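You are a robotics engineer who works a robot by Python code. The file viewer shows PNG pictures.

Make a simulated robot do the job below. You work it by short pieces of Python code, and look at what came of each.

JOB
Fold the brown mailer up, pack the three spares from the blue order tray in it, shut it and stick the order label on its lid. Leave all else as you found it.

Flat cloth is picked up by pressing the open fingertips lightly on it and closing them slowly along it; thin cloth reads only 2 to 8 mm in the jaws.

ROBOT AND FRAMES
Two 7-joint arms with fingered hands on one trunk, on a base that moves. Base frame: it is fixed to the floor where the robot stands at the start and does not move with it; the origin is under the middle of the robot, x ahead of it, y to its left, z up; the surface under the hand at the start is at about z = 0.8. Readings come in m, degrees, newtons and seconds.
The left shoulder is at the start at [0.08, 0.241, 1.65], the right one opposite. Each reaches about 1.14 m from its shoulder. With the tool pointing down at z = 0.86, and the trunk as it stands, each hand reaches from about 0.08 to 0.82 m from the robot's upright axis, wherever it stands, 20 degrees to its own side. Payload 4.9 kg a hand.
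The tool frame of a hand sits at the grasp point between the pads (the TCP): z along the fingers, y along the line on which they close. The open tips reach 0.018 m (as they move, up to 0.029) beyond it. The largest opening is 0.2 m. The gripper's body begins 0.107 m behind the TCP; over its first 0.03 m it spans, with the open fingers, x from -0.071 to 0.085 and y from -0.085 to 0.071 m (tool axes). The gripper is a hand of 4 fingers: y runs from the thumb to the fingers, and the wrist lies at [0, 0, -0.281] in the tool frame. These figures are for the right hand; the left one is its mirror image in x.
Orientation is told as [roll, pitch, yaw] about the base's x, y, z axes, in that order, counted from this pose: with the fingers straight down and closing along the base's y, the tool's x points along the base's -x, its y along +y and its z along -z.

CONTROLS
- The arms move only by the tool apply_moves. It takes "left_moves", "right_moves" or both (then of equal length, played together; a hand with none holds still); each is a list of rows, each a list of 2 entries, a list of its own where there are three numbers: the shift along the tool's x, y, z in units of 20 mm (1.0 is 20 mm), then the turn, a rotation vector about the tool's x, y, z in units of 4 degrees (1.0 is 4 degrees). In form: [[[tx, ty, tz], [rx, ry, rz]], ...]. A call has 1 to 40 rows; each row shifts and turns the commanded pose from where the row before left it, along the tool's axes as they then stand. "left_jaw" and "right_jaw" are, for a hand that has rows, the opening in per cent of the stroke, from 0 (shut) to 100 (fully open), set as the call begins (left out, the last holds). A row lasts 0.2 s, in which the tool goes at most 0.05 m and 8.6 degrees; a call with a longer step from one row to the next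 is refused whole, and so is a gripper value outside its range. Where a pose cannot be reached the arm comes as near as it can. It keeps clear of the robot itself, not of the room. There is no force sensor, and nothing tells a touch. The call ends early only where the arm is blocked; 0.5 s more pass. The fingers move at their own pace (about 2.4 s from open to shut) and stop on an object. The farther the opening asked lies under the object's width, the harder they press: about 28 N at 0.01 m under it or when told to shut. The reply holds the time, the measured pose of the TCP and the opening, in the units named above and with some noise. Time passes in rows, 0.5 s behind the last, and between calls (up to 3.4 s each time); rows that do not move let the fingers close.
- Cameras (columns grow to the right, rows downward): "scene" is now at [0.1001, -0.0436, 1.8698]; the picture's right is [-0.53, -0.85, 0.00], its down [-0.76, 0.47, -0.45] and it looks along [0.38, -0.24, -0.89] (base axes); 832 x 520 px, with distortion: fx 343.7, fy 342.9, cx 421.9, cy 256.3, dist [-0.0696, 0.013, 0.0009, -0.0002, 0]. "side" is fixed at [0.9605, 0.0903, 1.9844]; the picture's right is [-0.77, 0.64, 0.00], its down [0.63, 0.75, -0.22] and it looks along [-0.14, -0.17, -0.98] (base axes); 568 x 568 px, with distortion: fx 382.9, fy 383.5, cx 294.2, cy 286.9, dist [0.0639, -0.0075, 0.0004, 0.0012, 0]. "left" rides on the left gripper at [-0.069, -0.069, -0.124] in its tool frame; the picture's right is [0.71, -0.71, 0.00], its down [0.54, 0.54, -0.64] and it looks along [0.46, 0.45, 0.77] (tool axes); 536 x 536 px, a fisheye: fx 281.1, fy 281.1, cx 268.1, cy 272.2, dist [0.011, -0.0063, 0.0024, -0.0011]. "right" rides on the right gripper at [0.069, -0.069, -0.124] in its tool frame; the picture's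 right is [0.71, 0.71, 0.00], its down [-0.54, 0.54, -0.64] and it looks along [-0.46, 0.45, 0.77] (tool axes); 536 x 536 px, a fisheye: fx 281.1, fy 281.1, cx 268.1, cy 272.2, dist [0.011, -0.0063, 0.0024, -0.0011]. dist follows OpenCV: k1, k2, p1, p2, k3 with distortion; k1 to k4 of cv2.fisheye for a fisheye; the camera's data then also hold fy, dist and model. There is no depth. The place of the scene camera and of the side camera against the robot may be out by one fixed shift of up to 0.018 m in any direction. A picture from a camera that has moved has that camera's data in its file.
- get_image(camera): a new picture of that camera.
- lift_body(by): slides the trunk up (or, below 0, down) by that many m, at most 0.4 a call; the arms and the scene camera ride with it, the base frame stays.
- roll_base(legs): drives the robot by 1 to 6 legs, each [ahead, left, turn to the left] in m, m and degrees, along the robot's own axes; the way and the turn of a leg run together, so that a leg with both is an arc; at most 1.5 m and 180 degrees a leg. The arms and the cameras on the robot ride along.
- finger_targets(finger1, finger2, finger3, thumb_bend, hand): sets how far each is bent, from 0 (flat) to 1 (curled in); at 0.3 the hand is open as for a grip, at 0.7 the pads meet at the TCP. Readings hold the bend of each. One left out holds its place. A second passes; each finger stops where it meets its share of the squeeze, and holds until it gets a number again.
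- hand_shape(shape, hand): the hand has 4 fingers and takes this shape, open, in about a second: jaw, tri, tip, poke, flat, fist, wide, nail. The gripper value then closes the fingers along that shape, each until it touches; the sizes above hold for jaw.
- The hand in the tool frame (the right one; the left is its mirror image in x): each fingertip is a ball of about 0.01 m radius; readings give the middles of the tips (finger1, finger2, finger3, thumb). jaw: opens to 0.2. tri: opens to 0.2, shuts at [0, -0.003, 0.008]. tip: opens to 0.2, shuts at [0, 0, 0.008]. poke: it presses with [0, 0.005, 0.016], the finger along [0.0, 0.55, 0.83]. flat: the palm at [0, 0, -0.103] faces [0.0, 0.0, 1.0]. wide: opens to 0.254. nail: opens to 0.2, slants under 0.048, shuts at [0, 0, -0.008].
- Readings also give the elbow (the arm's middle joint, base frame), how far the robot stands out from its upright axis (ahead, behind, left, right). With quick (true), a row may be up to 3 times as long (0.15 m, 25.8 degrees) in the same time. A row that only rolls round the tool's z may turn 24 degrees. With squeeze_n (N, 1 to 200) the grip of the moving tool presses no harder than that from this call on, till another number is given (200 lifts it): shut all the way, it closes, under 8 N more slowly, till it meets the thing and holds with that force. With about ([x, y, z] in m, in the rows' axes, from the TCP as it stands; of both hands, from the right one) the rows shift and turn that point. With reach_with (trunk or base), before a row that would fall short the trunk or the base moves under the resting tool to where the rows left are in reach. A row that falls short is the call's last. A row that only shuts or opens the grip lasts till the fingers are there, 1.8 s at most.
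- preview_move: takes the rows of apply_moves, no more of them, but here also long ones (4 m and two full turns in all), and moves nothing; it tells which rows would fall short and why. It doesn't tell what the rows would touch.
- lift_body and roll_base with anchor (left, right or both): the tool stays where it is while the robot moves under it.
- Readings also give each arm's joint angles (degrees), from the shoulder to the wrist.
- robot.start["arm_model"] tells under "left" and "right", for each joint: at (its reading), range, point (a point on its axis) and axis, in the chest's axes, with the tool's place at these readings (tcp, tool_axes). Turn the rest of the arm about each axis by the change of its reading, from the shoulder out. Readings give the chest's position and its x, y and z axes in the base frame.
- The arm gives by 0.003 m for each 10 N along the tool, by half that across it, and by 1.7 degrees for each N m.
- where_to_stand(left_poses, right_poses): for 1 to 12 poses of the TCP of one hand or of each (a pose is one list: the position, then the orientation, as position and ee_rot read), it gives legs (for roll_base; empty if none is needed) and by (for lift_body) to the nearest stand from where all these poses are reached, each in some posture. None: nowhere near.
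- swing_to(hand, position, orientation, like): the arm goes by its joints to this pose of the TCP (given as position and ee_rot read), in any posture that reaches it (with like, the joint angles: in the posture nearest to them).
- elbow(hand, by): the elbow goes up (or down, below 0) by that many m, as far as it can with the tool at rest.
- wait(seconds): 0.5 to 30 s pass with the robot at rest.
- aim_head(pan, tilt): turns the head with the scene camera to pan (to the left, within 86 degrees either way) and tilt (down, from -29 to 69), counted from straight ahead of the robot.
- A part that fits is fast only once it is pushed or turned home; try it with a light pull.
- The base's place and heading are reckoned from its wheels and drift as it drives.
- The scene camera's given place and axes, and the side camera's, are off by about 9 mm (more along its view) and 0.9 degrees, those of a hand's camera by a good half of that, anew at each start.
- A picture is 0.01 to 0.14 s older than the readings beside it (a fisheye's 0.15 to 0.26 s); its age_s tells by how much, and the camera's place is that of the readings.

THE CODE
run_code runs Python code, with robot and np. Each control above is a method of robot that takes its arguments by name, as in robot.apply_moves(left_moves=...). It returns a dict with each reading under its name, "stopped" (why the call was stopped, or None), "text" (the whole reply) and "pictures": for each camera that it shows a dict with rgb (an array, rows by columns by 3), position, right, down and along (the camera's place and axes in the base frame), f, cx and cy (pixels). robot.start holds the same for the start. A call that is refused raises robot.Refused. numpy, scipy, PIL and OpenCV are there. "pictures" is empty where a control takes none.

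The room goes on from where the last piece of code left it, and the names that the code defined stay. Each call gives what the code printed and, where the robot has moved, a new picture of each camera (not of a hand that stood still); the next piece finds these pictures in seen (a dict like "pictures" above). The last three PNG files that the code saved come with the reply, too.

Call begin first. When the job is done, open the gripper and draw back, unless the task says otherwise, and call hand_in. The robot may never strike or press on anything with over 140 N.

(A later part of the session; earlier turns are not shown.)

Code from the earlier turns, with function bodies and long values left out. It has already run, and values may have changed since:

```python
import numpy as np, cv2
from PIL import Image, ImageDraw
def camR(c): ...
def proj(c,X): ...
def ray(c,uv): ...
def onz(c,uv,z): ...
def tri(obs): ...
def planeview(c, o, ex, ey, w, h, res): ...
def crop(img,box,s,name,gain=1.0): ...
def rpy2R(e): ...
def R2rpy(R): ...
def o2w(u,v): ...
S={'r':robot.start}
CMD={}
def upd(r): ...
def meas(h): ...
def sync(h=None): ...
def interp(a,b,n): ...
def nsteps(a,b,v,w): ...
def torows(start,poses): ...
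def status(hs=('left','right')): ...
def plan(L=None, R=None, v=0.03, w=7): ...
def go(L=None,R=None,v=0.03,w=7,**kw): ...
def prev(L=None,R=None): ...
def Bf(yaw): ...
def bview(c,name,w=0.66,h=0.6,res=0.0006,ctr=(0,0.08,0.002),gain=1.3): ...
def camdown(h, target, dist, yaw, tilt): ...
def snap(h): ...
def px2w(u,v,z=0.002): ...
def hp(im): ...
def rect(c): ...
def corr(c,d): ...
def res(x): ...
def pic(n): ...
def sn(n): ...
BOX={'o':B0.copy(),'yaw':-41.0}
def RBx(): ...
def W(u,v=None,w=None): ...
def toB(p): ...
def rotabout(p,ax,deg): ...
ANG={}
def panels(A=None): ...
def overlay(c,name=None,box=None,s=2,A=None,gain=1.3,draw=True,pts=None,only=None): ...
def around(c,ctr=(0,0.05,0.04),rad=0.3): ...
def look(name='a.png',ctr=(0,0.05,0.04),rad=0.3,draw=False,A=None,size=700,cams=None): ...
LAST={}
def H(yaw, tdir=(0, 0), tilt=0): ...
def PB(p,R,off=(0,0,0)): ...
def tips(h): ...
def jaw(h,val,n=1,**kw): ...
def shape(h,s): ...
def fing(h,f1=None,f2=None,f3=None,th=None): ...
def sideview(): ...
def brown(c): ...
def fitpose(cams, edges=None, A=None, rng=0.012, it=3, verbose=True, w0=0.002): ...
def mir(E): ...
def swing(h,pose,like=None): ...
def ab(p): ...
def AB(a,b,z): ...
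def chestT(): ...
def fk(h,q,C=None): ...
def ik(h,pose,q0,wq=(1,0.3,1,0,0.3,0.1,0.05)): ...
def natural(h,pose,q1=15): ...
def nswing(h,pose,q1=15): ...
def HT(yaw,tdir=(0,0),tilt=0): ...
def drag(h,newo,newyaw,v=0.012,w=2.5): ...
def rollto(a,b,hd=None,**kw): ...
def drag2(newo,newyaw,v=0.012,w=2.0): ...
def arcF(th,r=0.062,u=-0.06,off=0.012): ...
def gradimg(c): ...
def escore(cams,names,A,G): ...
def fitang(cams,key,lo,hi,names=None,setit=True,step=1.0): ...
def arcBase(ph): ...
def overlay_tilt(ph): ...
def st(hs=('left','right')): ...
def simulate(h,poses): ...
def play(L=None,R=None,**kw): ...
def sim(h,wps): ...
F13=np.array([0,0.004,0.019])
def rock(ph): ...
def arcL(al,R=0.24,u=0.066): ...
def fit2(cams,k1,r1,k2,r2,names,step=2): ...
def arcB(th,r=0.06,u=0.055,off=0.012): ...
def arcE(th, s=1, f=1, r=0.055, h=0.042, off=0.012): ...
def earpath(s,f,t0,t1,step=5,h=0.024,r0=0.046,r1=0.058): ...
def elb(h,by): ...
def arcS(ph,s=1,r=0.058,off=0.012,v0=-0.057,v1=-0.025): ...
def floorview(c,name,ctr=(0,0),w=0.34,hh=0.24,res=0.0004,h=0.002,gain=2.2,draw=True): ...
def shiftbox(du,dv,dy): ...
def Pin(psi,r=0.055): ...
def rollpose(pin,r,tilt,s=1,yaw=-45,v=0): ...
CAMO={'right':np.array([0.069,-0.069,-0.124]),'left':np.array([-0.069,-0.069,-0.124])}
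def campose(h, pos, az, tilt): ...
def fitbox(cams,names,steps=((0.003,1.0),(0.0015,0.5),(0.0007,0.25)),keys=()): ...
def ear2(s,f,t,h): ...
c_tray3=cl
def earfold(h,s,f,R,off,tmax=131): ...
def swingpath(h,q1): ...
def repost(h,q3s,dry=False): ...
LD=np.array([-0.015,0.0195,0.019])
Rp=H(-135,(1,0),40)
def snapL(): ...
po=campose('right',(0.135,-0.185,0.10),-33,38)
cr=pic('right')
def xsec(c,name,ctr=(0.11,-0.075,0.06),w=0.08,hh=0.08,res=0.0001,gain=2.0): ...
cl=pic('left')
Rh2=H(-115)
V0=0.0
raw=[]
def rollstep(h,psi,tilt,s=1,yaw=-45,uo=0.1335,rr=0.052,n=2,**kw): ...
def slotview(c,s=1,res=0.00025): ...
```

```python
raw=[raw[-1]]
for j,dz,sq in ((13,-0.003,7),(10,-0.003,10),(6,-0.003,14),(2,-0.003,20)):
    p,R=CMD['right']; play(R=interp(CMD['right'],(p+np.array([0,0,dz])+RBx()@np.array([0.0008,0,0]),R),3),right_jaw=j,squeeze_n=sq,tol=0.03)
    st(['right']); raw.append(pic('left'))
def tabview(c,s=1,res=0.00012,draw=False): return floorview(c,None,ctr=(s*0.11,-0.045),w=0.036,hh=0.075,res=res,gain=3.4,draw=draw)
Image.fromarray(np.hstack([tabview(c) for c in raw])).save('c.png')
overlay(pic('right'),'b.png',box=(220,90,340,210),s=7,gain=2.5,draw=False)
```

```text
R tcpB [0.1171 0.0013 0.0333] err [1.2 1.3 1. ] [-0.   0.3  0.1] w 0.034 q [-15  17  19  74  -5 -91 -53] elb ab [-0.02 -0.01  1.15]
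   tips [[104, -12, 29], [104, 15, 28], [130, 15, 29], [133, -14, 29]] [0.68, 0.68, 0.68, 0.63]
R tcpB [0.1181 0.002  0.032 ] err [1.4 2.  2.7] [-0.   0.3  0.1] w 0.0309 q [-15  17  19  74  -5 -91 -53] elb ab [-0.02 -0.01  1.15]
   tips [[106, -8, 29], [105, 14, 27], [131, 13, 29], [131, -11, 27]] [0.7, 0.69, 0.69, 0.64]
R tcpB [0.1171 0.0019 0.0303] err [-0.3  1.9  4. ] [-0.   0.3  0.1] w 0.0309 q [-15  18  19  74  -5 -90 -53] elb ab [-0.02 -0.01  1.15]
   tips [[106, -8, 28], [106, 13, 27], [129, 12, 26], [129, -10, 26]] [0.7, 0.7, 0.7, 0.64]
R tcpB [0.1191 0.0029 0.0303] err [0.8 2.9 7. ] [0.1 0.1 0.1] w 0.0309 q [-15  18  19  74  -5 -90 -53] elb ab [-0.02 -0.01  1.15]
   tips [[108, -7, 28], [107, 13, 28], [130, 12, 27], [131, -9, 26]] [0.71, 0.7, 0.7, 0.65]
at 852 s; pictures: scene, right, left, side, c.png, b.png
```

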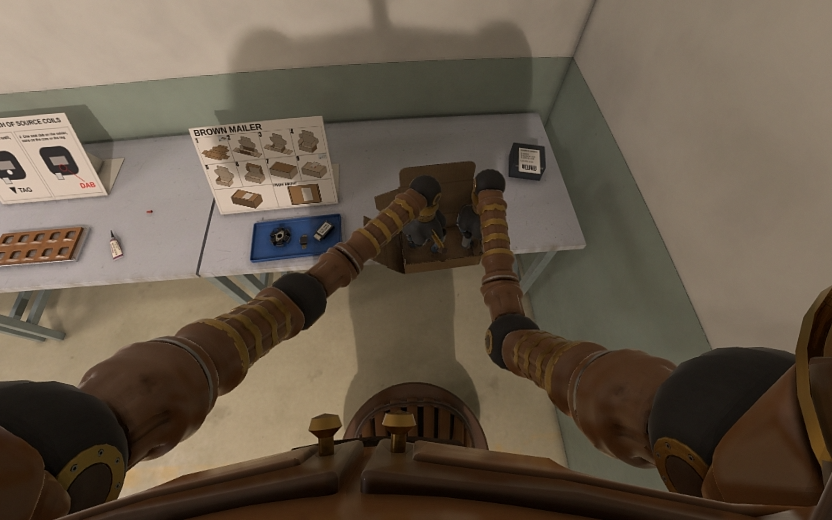

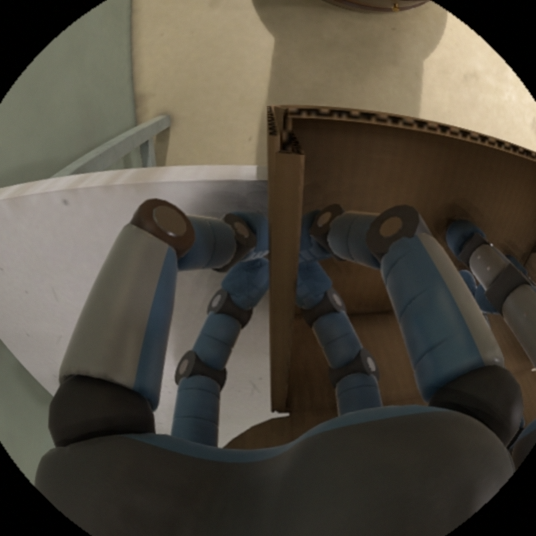

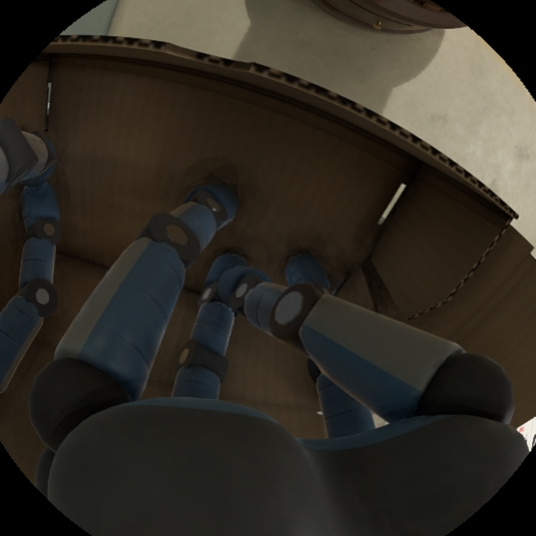

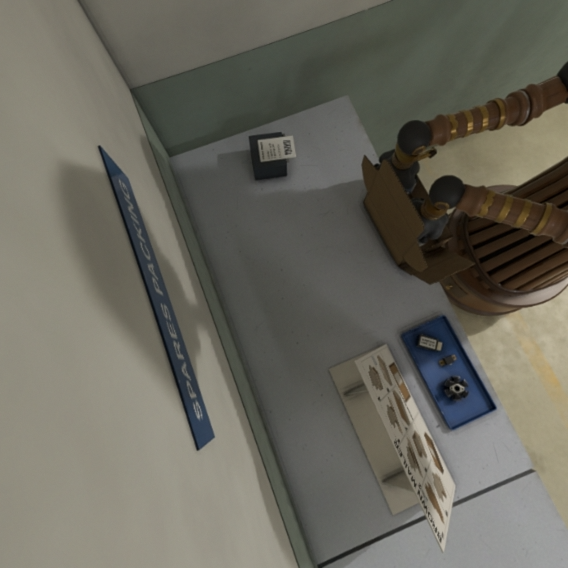

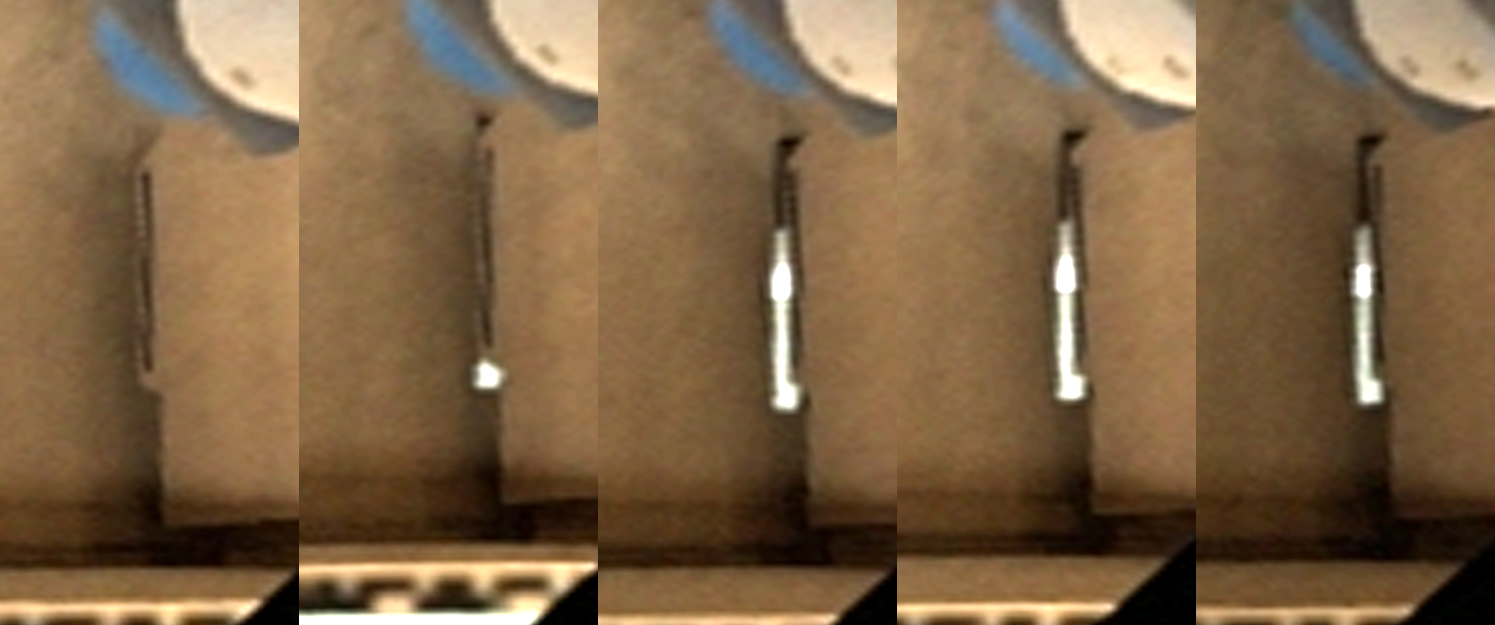

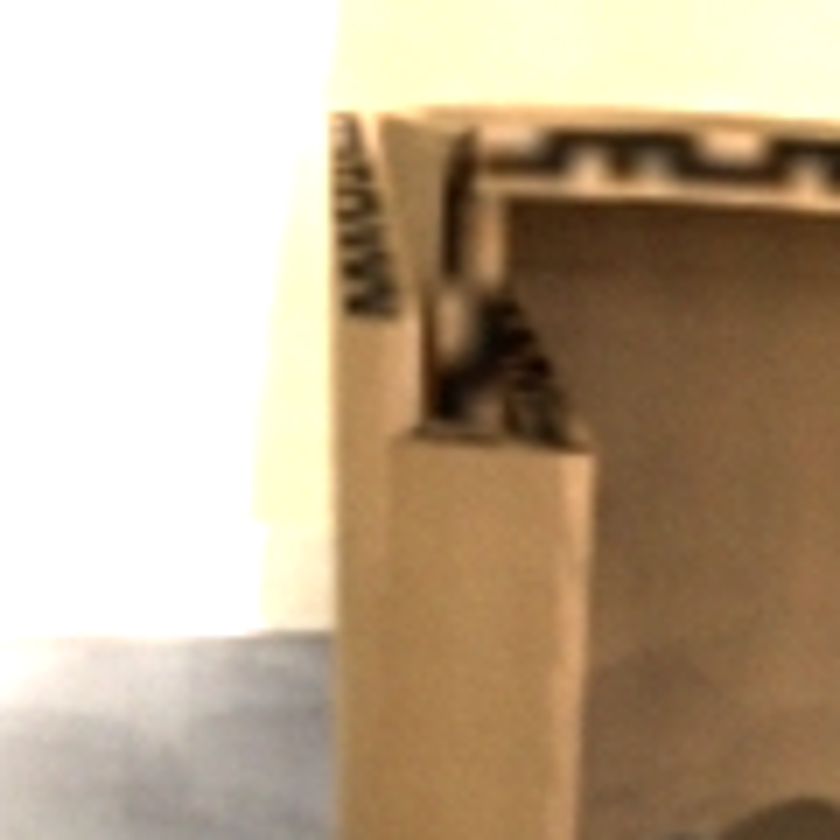

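```python
raw=[raw[-1]]
for j,dz,sq in ((0,-0.004,40),(0,-0.004,40)):
    p,R=CMD['right']; play(R=interp(CMD['right'],(p+np.array([0,0,dz]),R),3),right_jaw=j,squeeze_n=sq,tol=0.03)
    st(['right']); raw.append(pic('left'))
jaw('right',0,3,squeeze_n=8); st(['right']); raw.append(pic('left'))
jaw('right',25,5); st(['right']); raw.append(pic('left'))
Image.fromarray(np.hstack([tabview(c) for c in raw])).save('c.png')
overlay(pic('right'),'b.png',box=(200,90,380,300),s=4,gain=2.5,draw=False)
```

```text
R tcpB [0.1188 0.0045 0.0281] err [0.6 4.5 8.8] [0.1 0.1 0.1] w 0.0317 q [-15  18  18  73  -5 -90 -53] elb ab [-0.02 -0.01  1.15]
   tips [[108, -4, 27], [107, 12, 26], [131, 10, 28], [130, -7, 25]] [0.71, 0.71, 0.71, 0.65]
R tcpB [0.1189 0.0032 0.0268] err [ 0.6  3.2 11.5] [0.2 0.2 0.3] w 0.0319 q [-14  18  18  73  -5 -89 -53] elb ab [-0.02 -0.01  1.15]
   tips [[107, -4, 26], [107, 10, 25], [132, 8, 26], [130, -8, 24]] [0.71, 0.71, 0.72, 0.65]
R tcpB [0.1191 0.0023 0.0193] err [0.9 2.3 4. ] [0.1 0.2 0.2] w 0.0301 q [-15  18  18  72  -5 -89 -53] elb ab [-0.02 -0.01  1.15]
   tips [[106, -7, 18], [106, 11, 17], [131, 8, 17], [132, -10, 15]] [0.7, 0.7, 0.71, 0.65]
R tcpB [0.1182 0.0027 0.0216] err [-0.1  2.7  6.3] [ 0.4  0.9 -0.1] w 0.05 q [-14  18  19  72  -5 -89 -53] elb ab [-0.02 -0.01  1.15]
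   tips [[93, -23, 13], [92, 28, 14], [143, 28, 13], [142, -21, 13]] [0.59, 0.59, 0.6, 0.6]
at 858 s; pictures: scene, right, left, side, c.png, b.png
```

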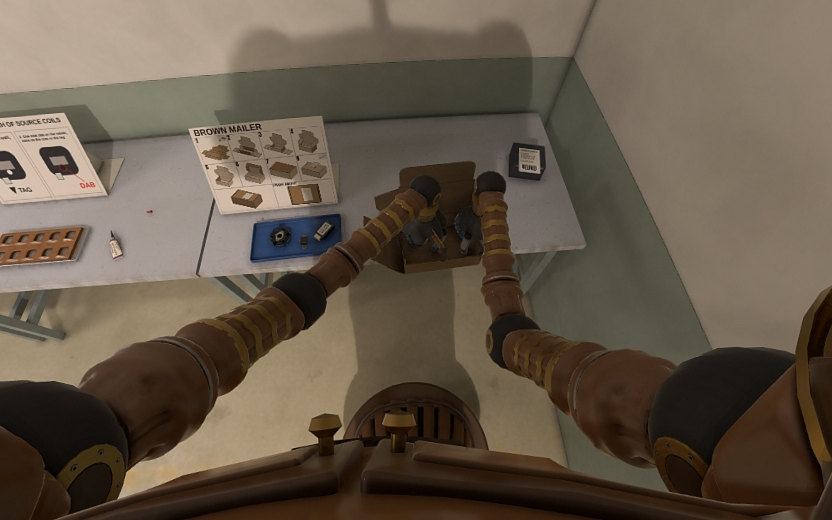

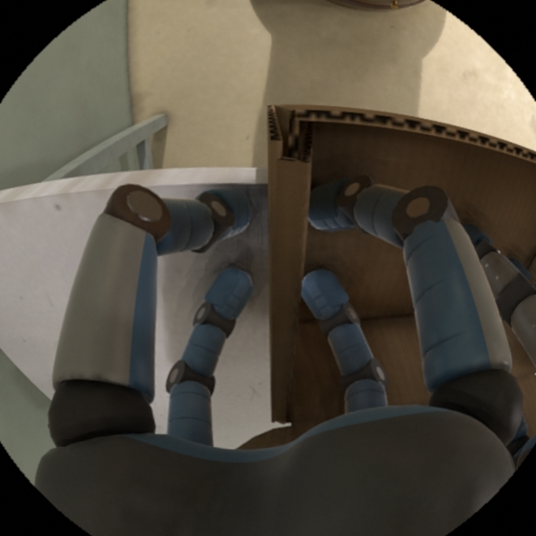

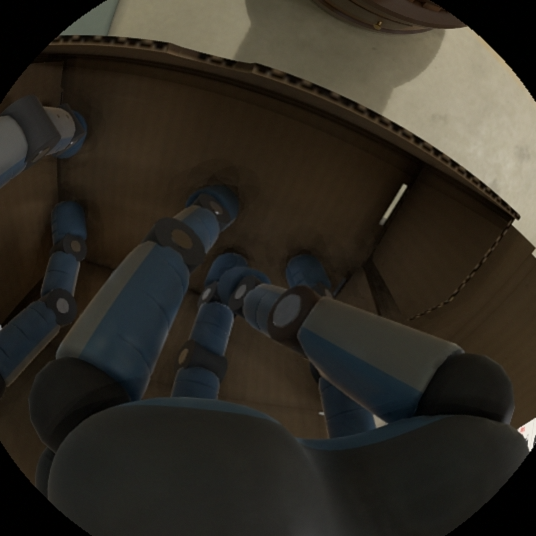

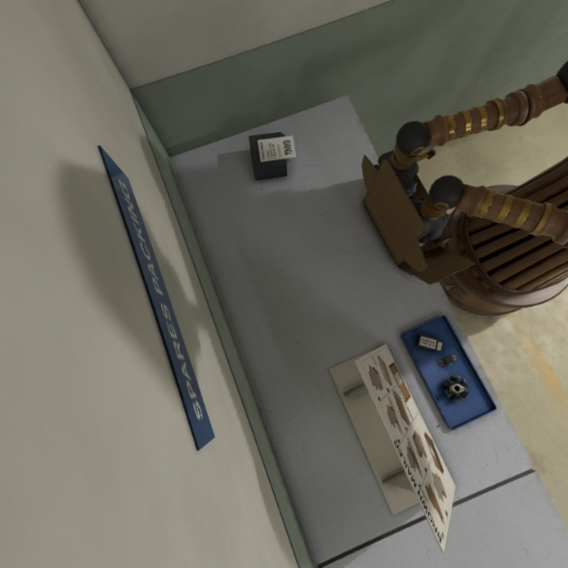

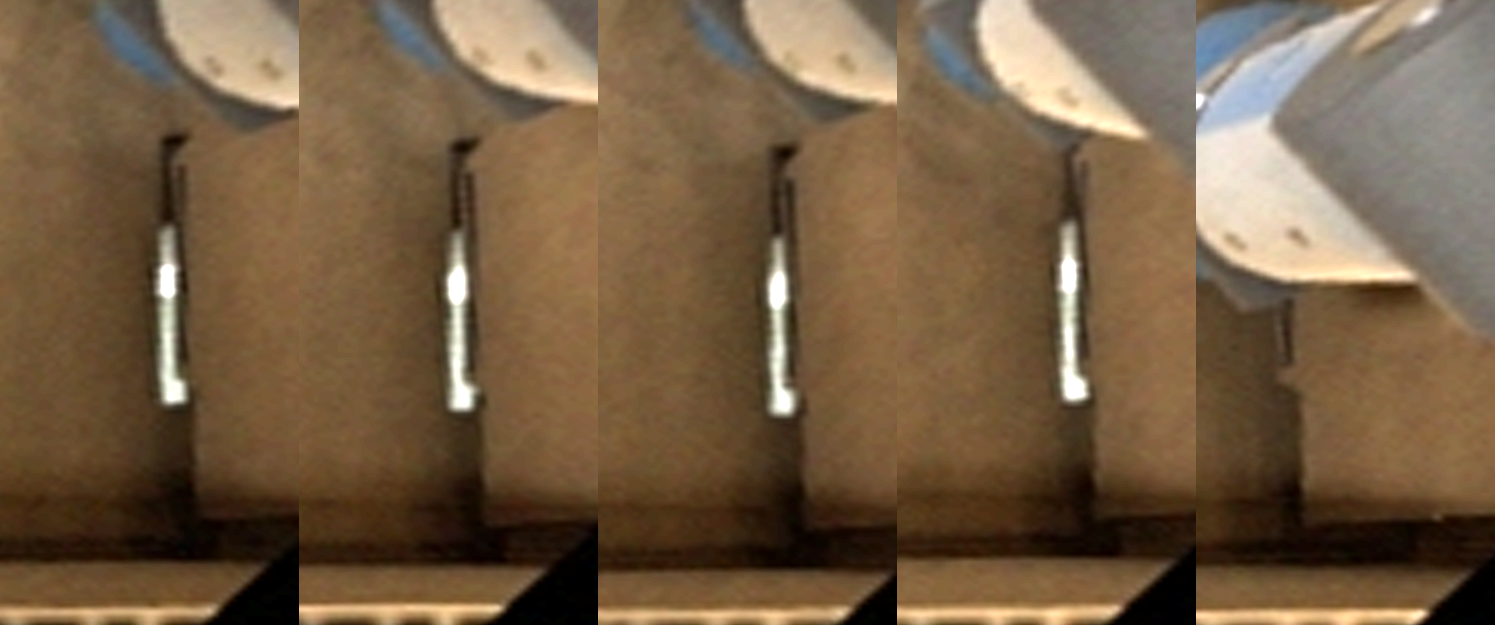

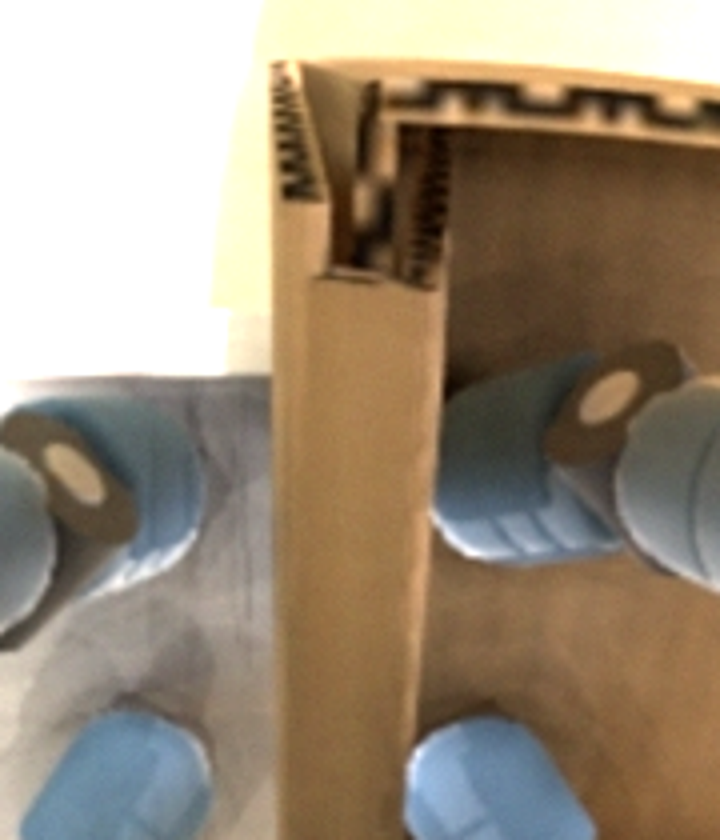

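```python
go(R=[(CMD['right'][0]+np.array([0,0,0.002]),CMD['right'][1])],v=0.003)
go(L=[PB((-0.045,0.002,0.03),Rh2,F13),PB((-0.045,-0.008,0.12),Rh2,F13),PB((-0.10,-0.03,0.17),H(-100),F13)],v=0.02)
shape('left','jaw'); jaw('left',70,3)
po=PB((-0.215,-0.015,0.185),H(-80,(-1,0.3),8)); print(toB(po[0]+po[1]@CAMO['left']))
go(L=[po],v=0.02); st()
cl=pic('left'); ANG['Sl']=54; overlay(cl,'b.png',s=1.5,gain=2,only=['Sl','Il','slotl1','slotl-1'])
```

```text
[-0.11940048 -0.07566983  0.29489952]
L tcpB [-0.2153 -0.0145  0.1846] err [-0.3  0.5 -0.4] [-0.2 -0.3  0.2] w 0.1395 q [  15   19  -42   97    6 -113   42] elb ab [0.   0.45 1.16]
   tips [[-139, 0, 167], [-230, 64, 182], [-295, -28, 186], [-203, -93, 171]] [0.42, 0.42, 0.42, 0.42]
R tcpB [0.118  0.0021 0.0224] err [-0.2  2.1  5.1] [-0.2  0.6  0.1] w 0.0492 q [-14  18  19  72  -5 -89 -53] elb ab [-0.02 -0.01  1.15]
   tips [[93, -23, 14], [93, 27, 15], [143, 27, 14], [142, -22, 14]] [0.6, 0.6, 0.6, 0.6]
at 867 s; pictures: scene, left, side, b.png
```

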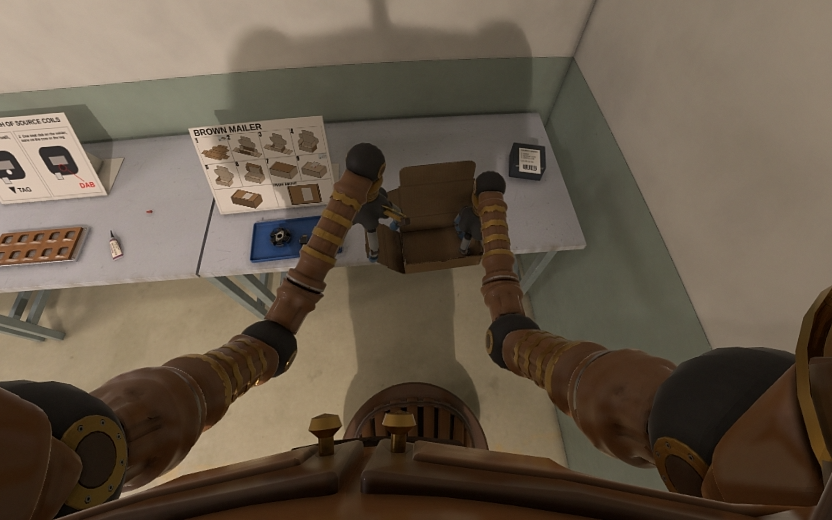

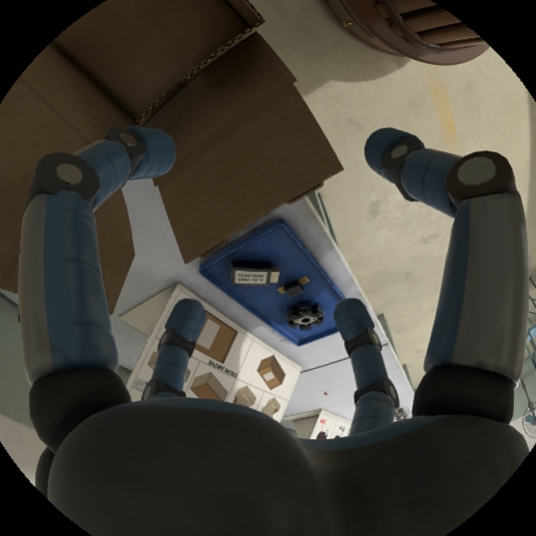

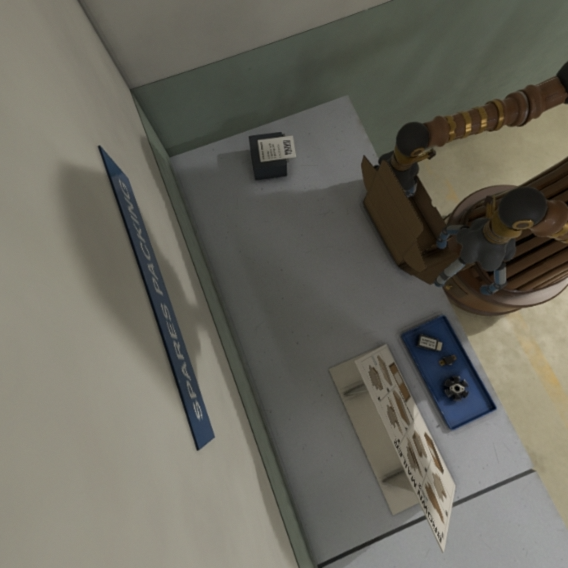

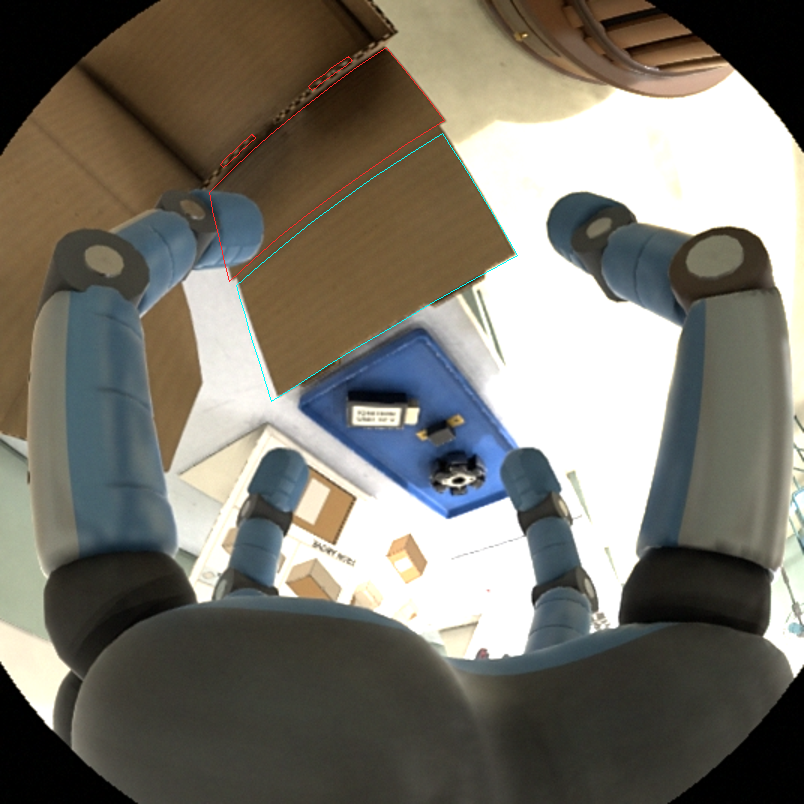

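```python
def panelview(c,ang,name,s=-1,l0=0.12,w=0.13,hh=0.17,res=0.00018,gain=3.5,vc=0):
    t=np.radians(ang); d=np.array([s*np.cos(t),0,np.sin(t)]); n=np.array([-s*np.sin(t),0,np.cos(t)]); Rb=RBx()
    im=planeview(c,W(np.array([s*0.1205,vc,0.0013])+l0*d+0.0013*n),Rb@d,Rb@np.array([0,-s*1.0,0])*-1*s*-1,w,hh,res); im=np.clip(im*gain,0,255).astype(np.uint8)
    if name: Image.fromarray(im).save(name)
    return im
panelview(cl,54,'a.png')
crop(cl['rgb'],(270,160,350,220),12,'c.png',gain=3)
crop(c_tray3['rgb'],(40,70,230,220),6,'b.png',gain=1.8)
```

```text
at 867 s; pictures: a.png, c.png, b.png
```

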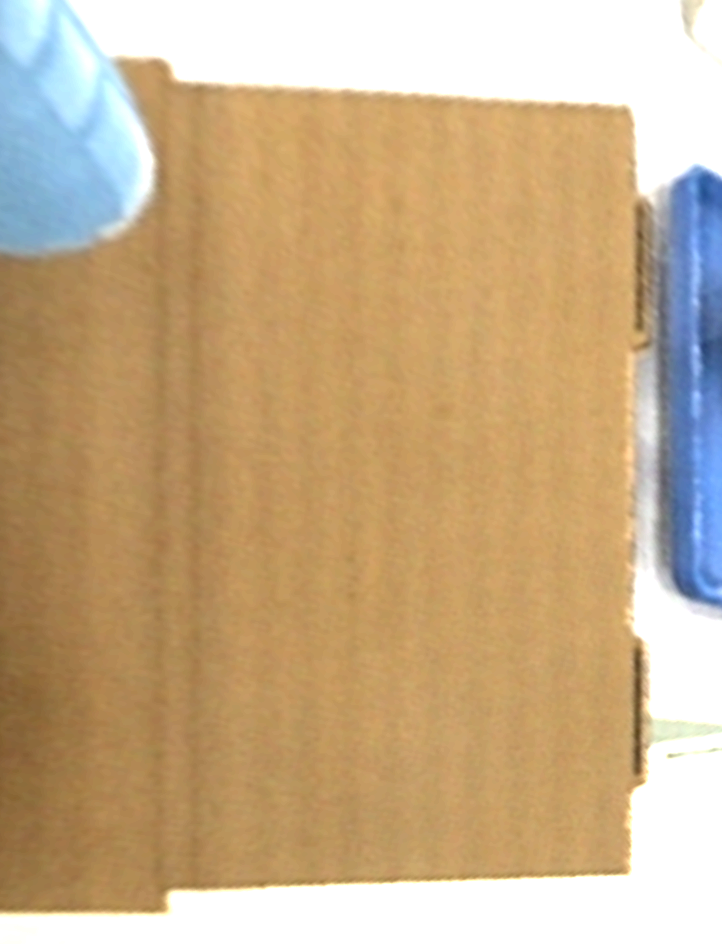

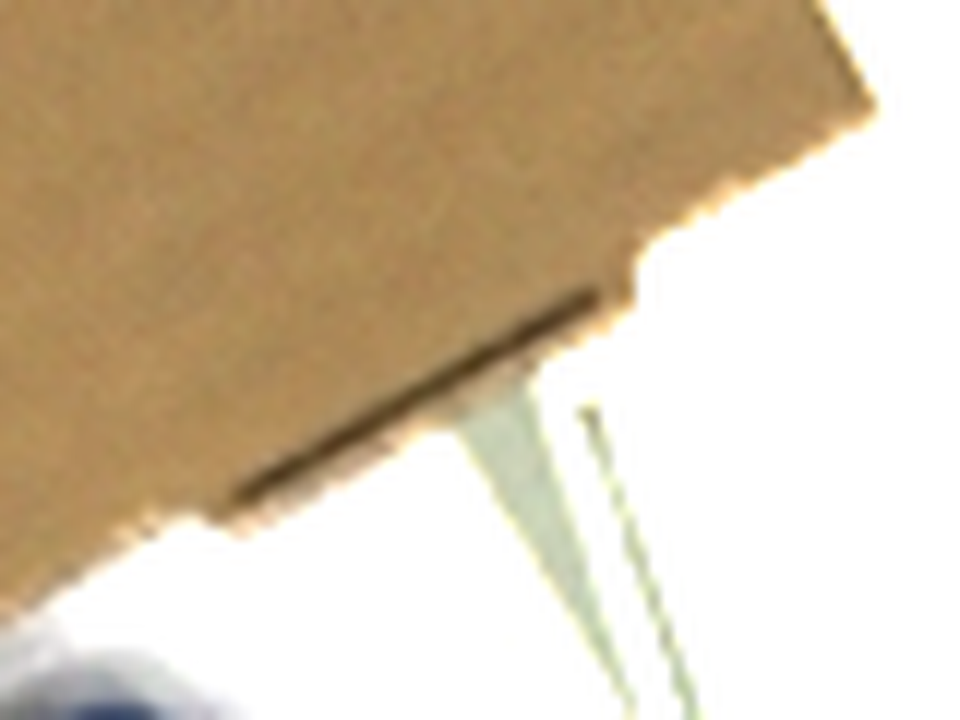

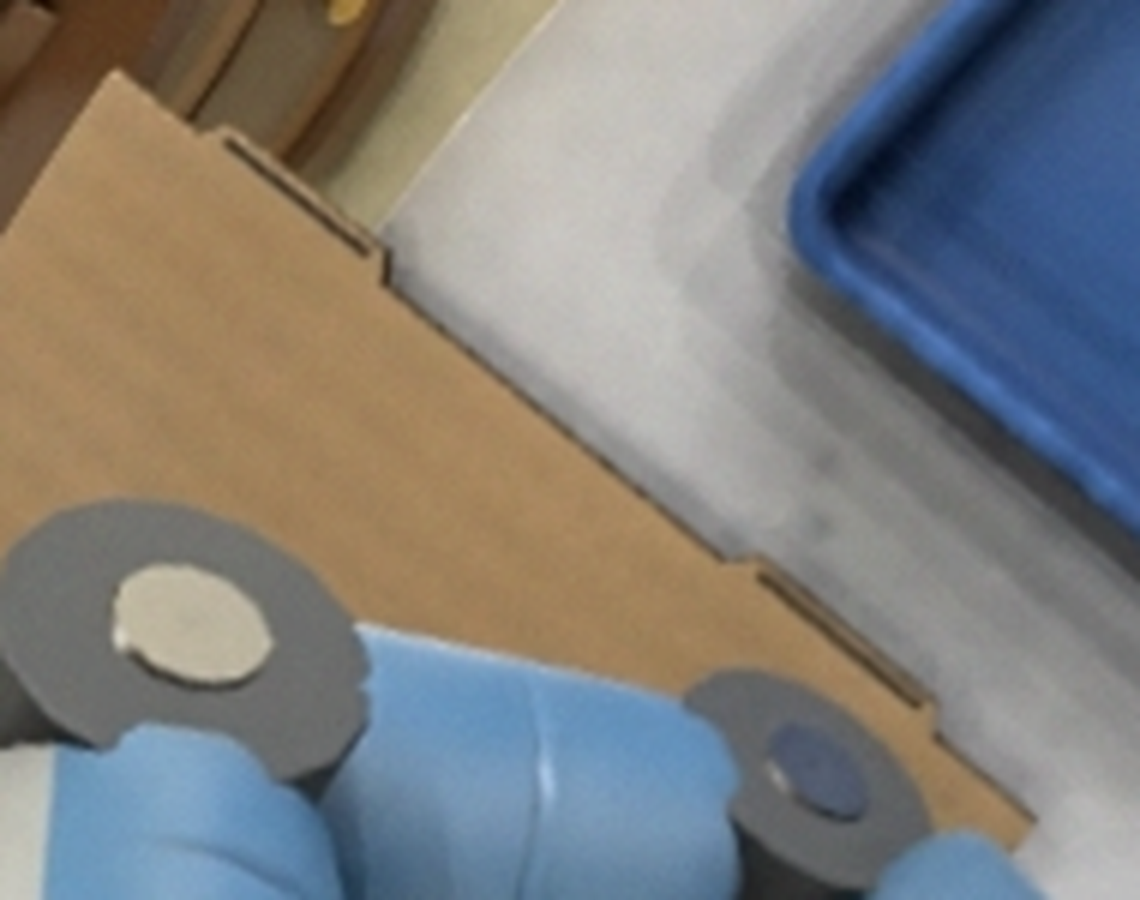

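```python
go(R=[rollpose((0.094,0.03),0.035,0.01,v=0.0)],v=0.005)
jaw('right',52,4,squeeze_n=200)
go(R=[rollpose((0.070,0.06),0.062,3,v=0),rollpose((0.072,0.125),0.062,12,v=-0.003)],v=0.012)
V0=-0.003
go(R=[rollpose((0.122,0.125),0.018,28,v=V0)],right_jaw=8); jaw('right',8,3)
go(L=[PB((-0.10,-0.03,0.17),H(-100),F13),PB((-0.05,-0.015,0.15),H(-120),F13)],v=0.025); shape('left','flat'); upd(robot.wait(seconds=1.5))
Rp=H(-135,(1,0),40)
go(L=[PB((0.0,0.0,0.075),H(-130,(1,0),18),LD),PB((0.035,0.002,0.048),Rp,LD)],v=0.015,w=5)
go(R=[rollpose((0.124,0.103),0.018,30,v=V0),rollpose((0.1145,0.101),0.018,30,v=V0)],v=0.005); st()
cl=pic('left'); cr=pic('right'); floorview(cl,'b.png',gain=2.5)
overlay(cr,'c.png',box=(180,70,420,380),s=3,gain=2.2,only=['Sr'])
```

```text
L tcpB [0.0053 0.0008 0.0472] err [1.2 1.9 0.3] [ 0.  -0.1  0.3] w 0.0 q [  9  21 -40  66  50 -63 -24] elb ab [0.02 0.44 1.16]
   tips [[38, -18, 50], [37, 27, 49], [3, 26, 19], [13, 20, 67]] [0.57, 0.56, 0.57, 0.77]
R tcpB [ 0.13  -0.002  0.103] err [0.5 1.  1.4] [-0.   0.1  0.2] w 0.0163 q [  -7   22   30   74   17 -106  -67] elb ab [ 0.01 -0.04  1.17]
   tips [[115, -15, 102], [116, 10, 102], [136, 10, 90], [137, -15, 90]] [0.67, 0.67, 0.67, 0.67]
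at 883 s; pictures: scene, right, left, side, b.png, c.png
```

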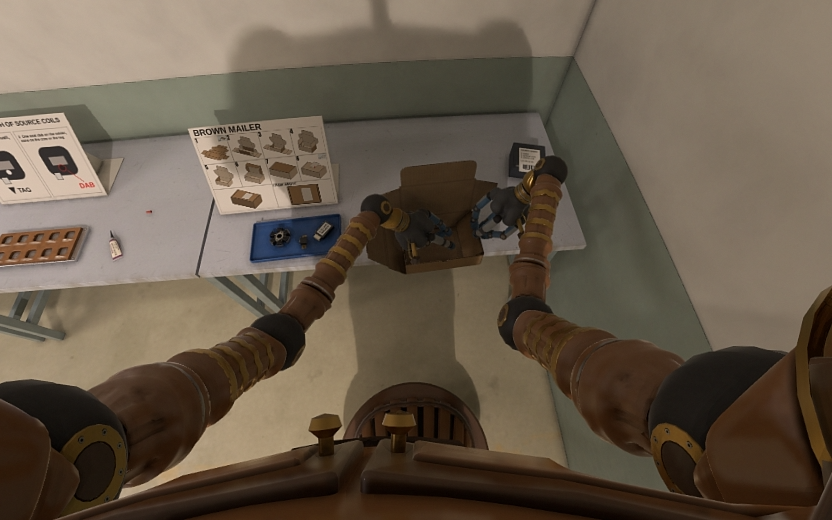

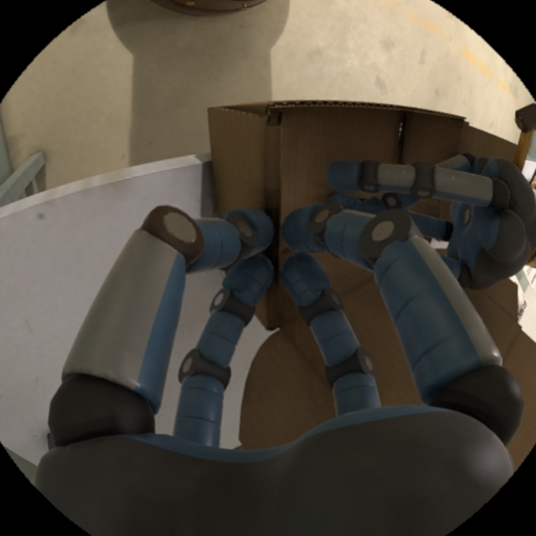

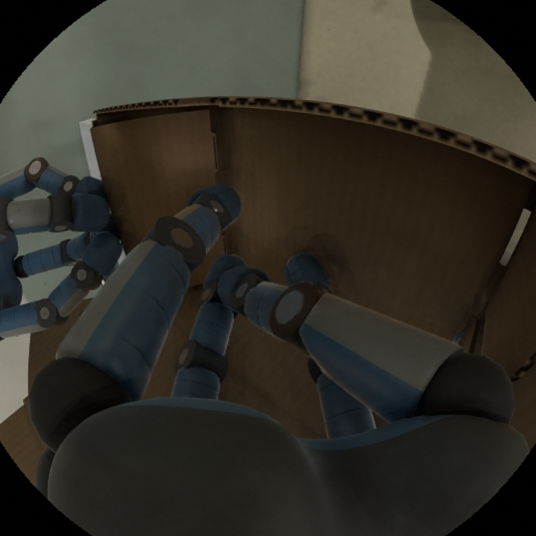

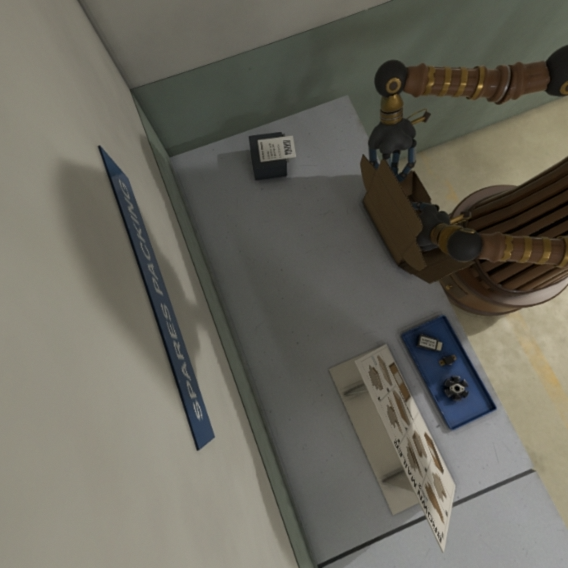

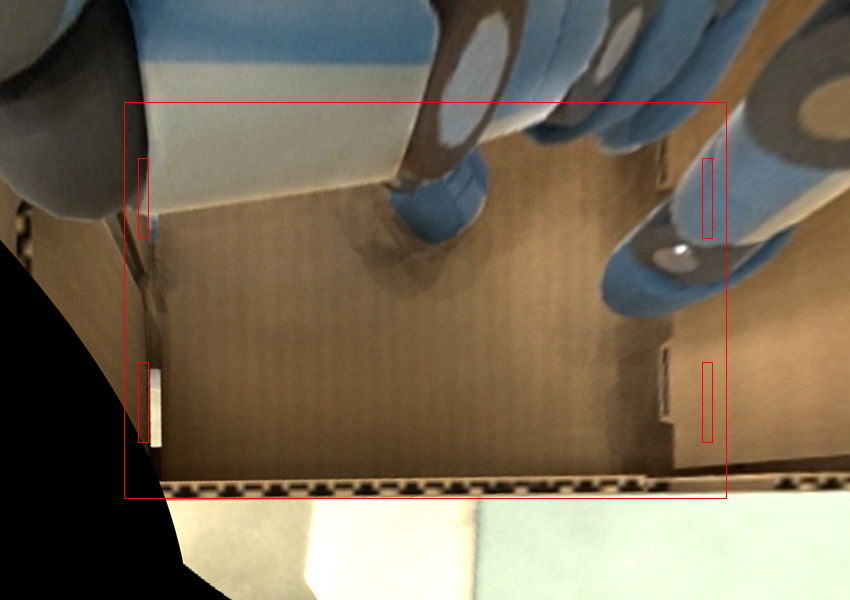

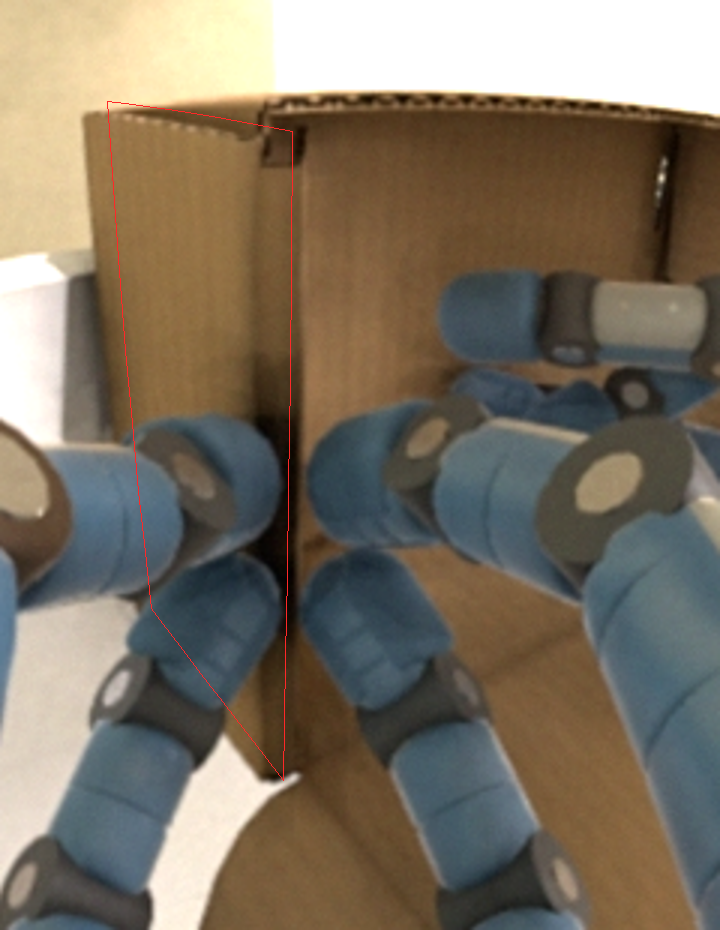

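```python
import linecache, inspect
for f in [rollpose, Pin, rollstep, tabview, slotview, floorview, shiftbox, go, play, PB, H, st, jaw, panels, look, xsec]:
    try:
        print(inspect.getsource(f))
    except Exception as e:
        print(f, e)
print(BOX, ANG)
st()
```

```text
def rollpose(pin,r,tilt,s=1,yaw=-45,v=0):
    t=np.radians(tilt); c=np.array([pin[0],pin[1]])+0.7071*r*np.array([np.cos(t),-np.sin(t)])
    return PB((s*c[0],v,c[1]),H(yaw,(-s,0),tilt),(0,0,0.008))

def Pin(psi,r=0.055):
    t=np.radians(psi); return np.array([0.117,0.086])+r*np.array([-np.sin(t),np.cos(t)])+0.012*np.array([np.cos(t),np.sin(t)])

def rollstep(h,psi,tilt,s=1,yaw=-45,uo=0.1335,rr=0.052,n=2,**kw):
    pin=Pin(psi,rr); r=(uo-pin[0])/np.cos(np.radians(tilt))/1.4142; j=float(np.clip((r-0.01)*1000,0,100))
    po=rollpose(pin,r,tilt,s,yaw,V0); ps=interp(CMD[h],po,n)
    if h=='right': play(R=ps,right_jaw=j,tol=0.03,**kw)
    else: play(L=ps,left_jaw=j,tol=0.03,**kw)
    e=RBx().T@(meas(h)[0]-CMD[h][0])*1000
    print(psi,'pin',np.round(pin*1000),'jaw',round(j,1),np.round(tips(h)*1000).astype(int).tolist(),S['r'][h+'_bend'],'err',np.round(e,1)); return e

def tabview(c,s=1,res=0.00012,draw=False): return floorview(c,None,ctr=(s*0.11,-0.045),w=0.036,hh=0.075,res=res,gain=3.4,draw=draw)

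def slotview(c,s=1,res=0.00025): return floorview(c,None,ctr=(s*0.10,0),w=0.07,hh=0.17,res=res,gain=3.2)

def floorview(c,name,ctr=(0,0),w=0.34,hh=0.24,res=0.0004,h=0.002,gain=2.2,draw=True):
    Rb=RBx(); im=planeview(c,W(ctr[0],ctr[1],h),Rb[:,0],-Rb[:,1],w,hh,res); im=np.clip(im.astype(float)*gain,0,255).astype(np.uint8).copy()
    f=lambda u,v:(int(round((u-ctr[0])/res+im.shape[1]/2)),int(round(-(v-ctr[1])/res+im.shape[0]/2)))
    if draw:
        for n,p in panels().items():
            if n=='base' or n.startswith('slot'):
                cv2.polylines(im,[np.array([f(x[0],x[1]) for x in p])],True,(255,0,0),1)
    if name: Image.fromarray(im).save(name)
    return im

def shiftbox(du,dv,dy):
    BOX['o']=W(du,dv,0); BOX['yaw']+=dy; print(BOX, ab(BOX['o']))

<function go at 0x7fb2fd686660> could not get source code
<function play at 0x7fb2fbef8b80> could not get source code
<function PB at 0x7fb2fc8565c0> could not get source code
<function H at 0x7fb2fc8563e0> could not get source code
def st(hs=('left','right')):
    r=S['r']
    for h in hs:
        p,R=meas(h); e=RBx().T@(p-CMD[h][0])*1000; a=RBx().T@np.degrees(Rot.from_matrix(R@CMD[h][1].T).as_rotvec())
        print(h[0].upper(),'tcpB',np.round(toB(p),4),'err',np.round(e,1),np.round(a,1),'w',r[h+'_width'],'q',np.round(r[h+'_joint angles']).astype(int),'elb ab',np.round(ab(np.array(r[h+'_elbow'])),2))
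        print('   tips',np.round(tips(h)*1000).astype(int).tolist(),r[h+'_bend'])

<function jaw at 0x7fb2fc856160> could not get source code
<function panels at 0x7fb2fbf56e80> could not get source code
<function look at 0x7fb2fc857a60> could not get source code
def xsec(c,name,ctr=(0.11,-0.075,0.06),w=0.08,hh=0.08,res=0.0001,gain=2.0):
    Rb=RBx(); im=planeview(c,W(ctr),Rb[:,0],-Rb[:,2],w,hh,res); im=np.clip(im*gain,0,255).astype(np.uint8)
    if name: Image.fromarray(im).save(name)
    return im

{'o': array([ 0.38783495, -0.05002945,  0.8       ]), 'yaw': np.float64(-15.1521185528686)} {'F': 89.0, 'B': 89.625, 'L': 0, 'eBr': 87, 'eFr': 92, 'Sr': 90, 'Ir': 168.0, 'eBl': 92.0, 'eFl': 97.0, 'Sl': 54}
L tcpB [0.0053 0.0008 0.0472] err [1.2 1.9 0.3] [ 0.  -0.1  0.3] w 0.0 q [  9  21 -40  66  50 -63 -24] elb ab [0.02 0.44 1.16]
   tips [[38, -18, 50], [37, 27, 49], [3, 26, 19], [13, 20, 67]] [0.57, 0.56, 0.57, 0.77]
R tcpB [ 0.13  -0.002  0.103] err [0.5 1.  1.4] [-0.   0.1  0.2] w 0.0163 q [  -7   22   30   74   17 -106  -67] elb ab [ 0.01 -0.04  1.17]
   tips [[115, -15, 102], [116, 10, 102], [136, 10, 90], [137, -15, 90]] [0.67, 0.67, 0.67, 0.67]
at 883 s; pictures: none, as the robot has not moved
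```

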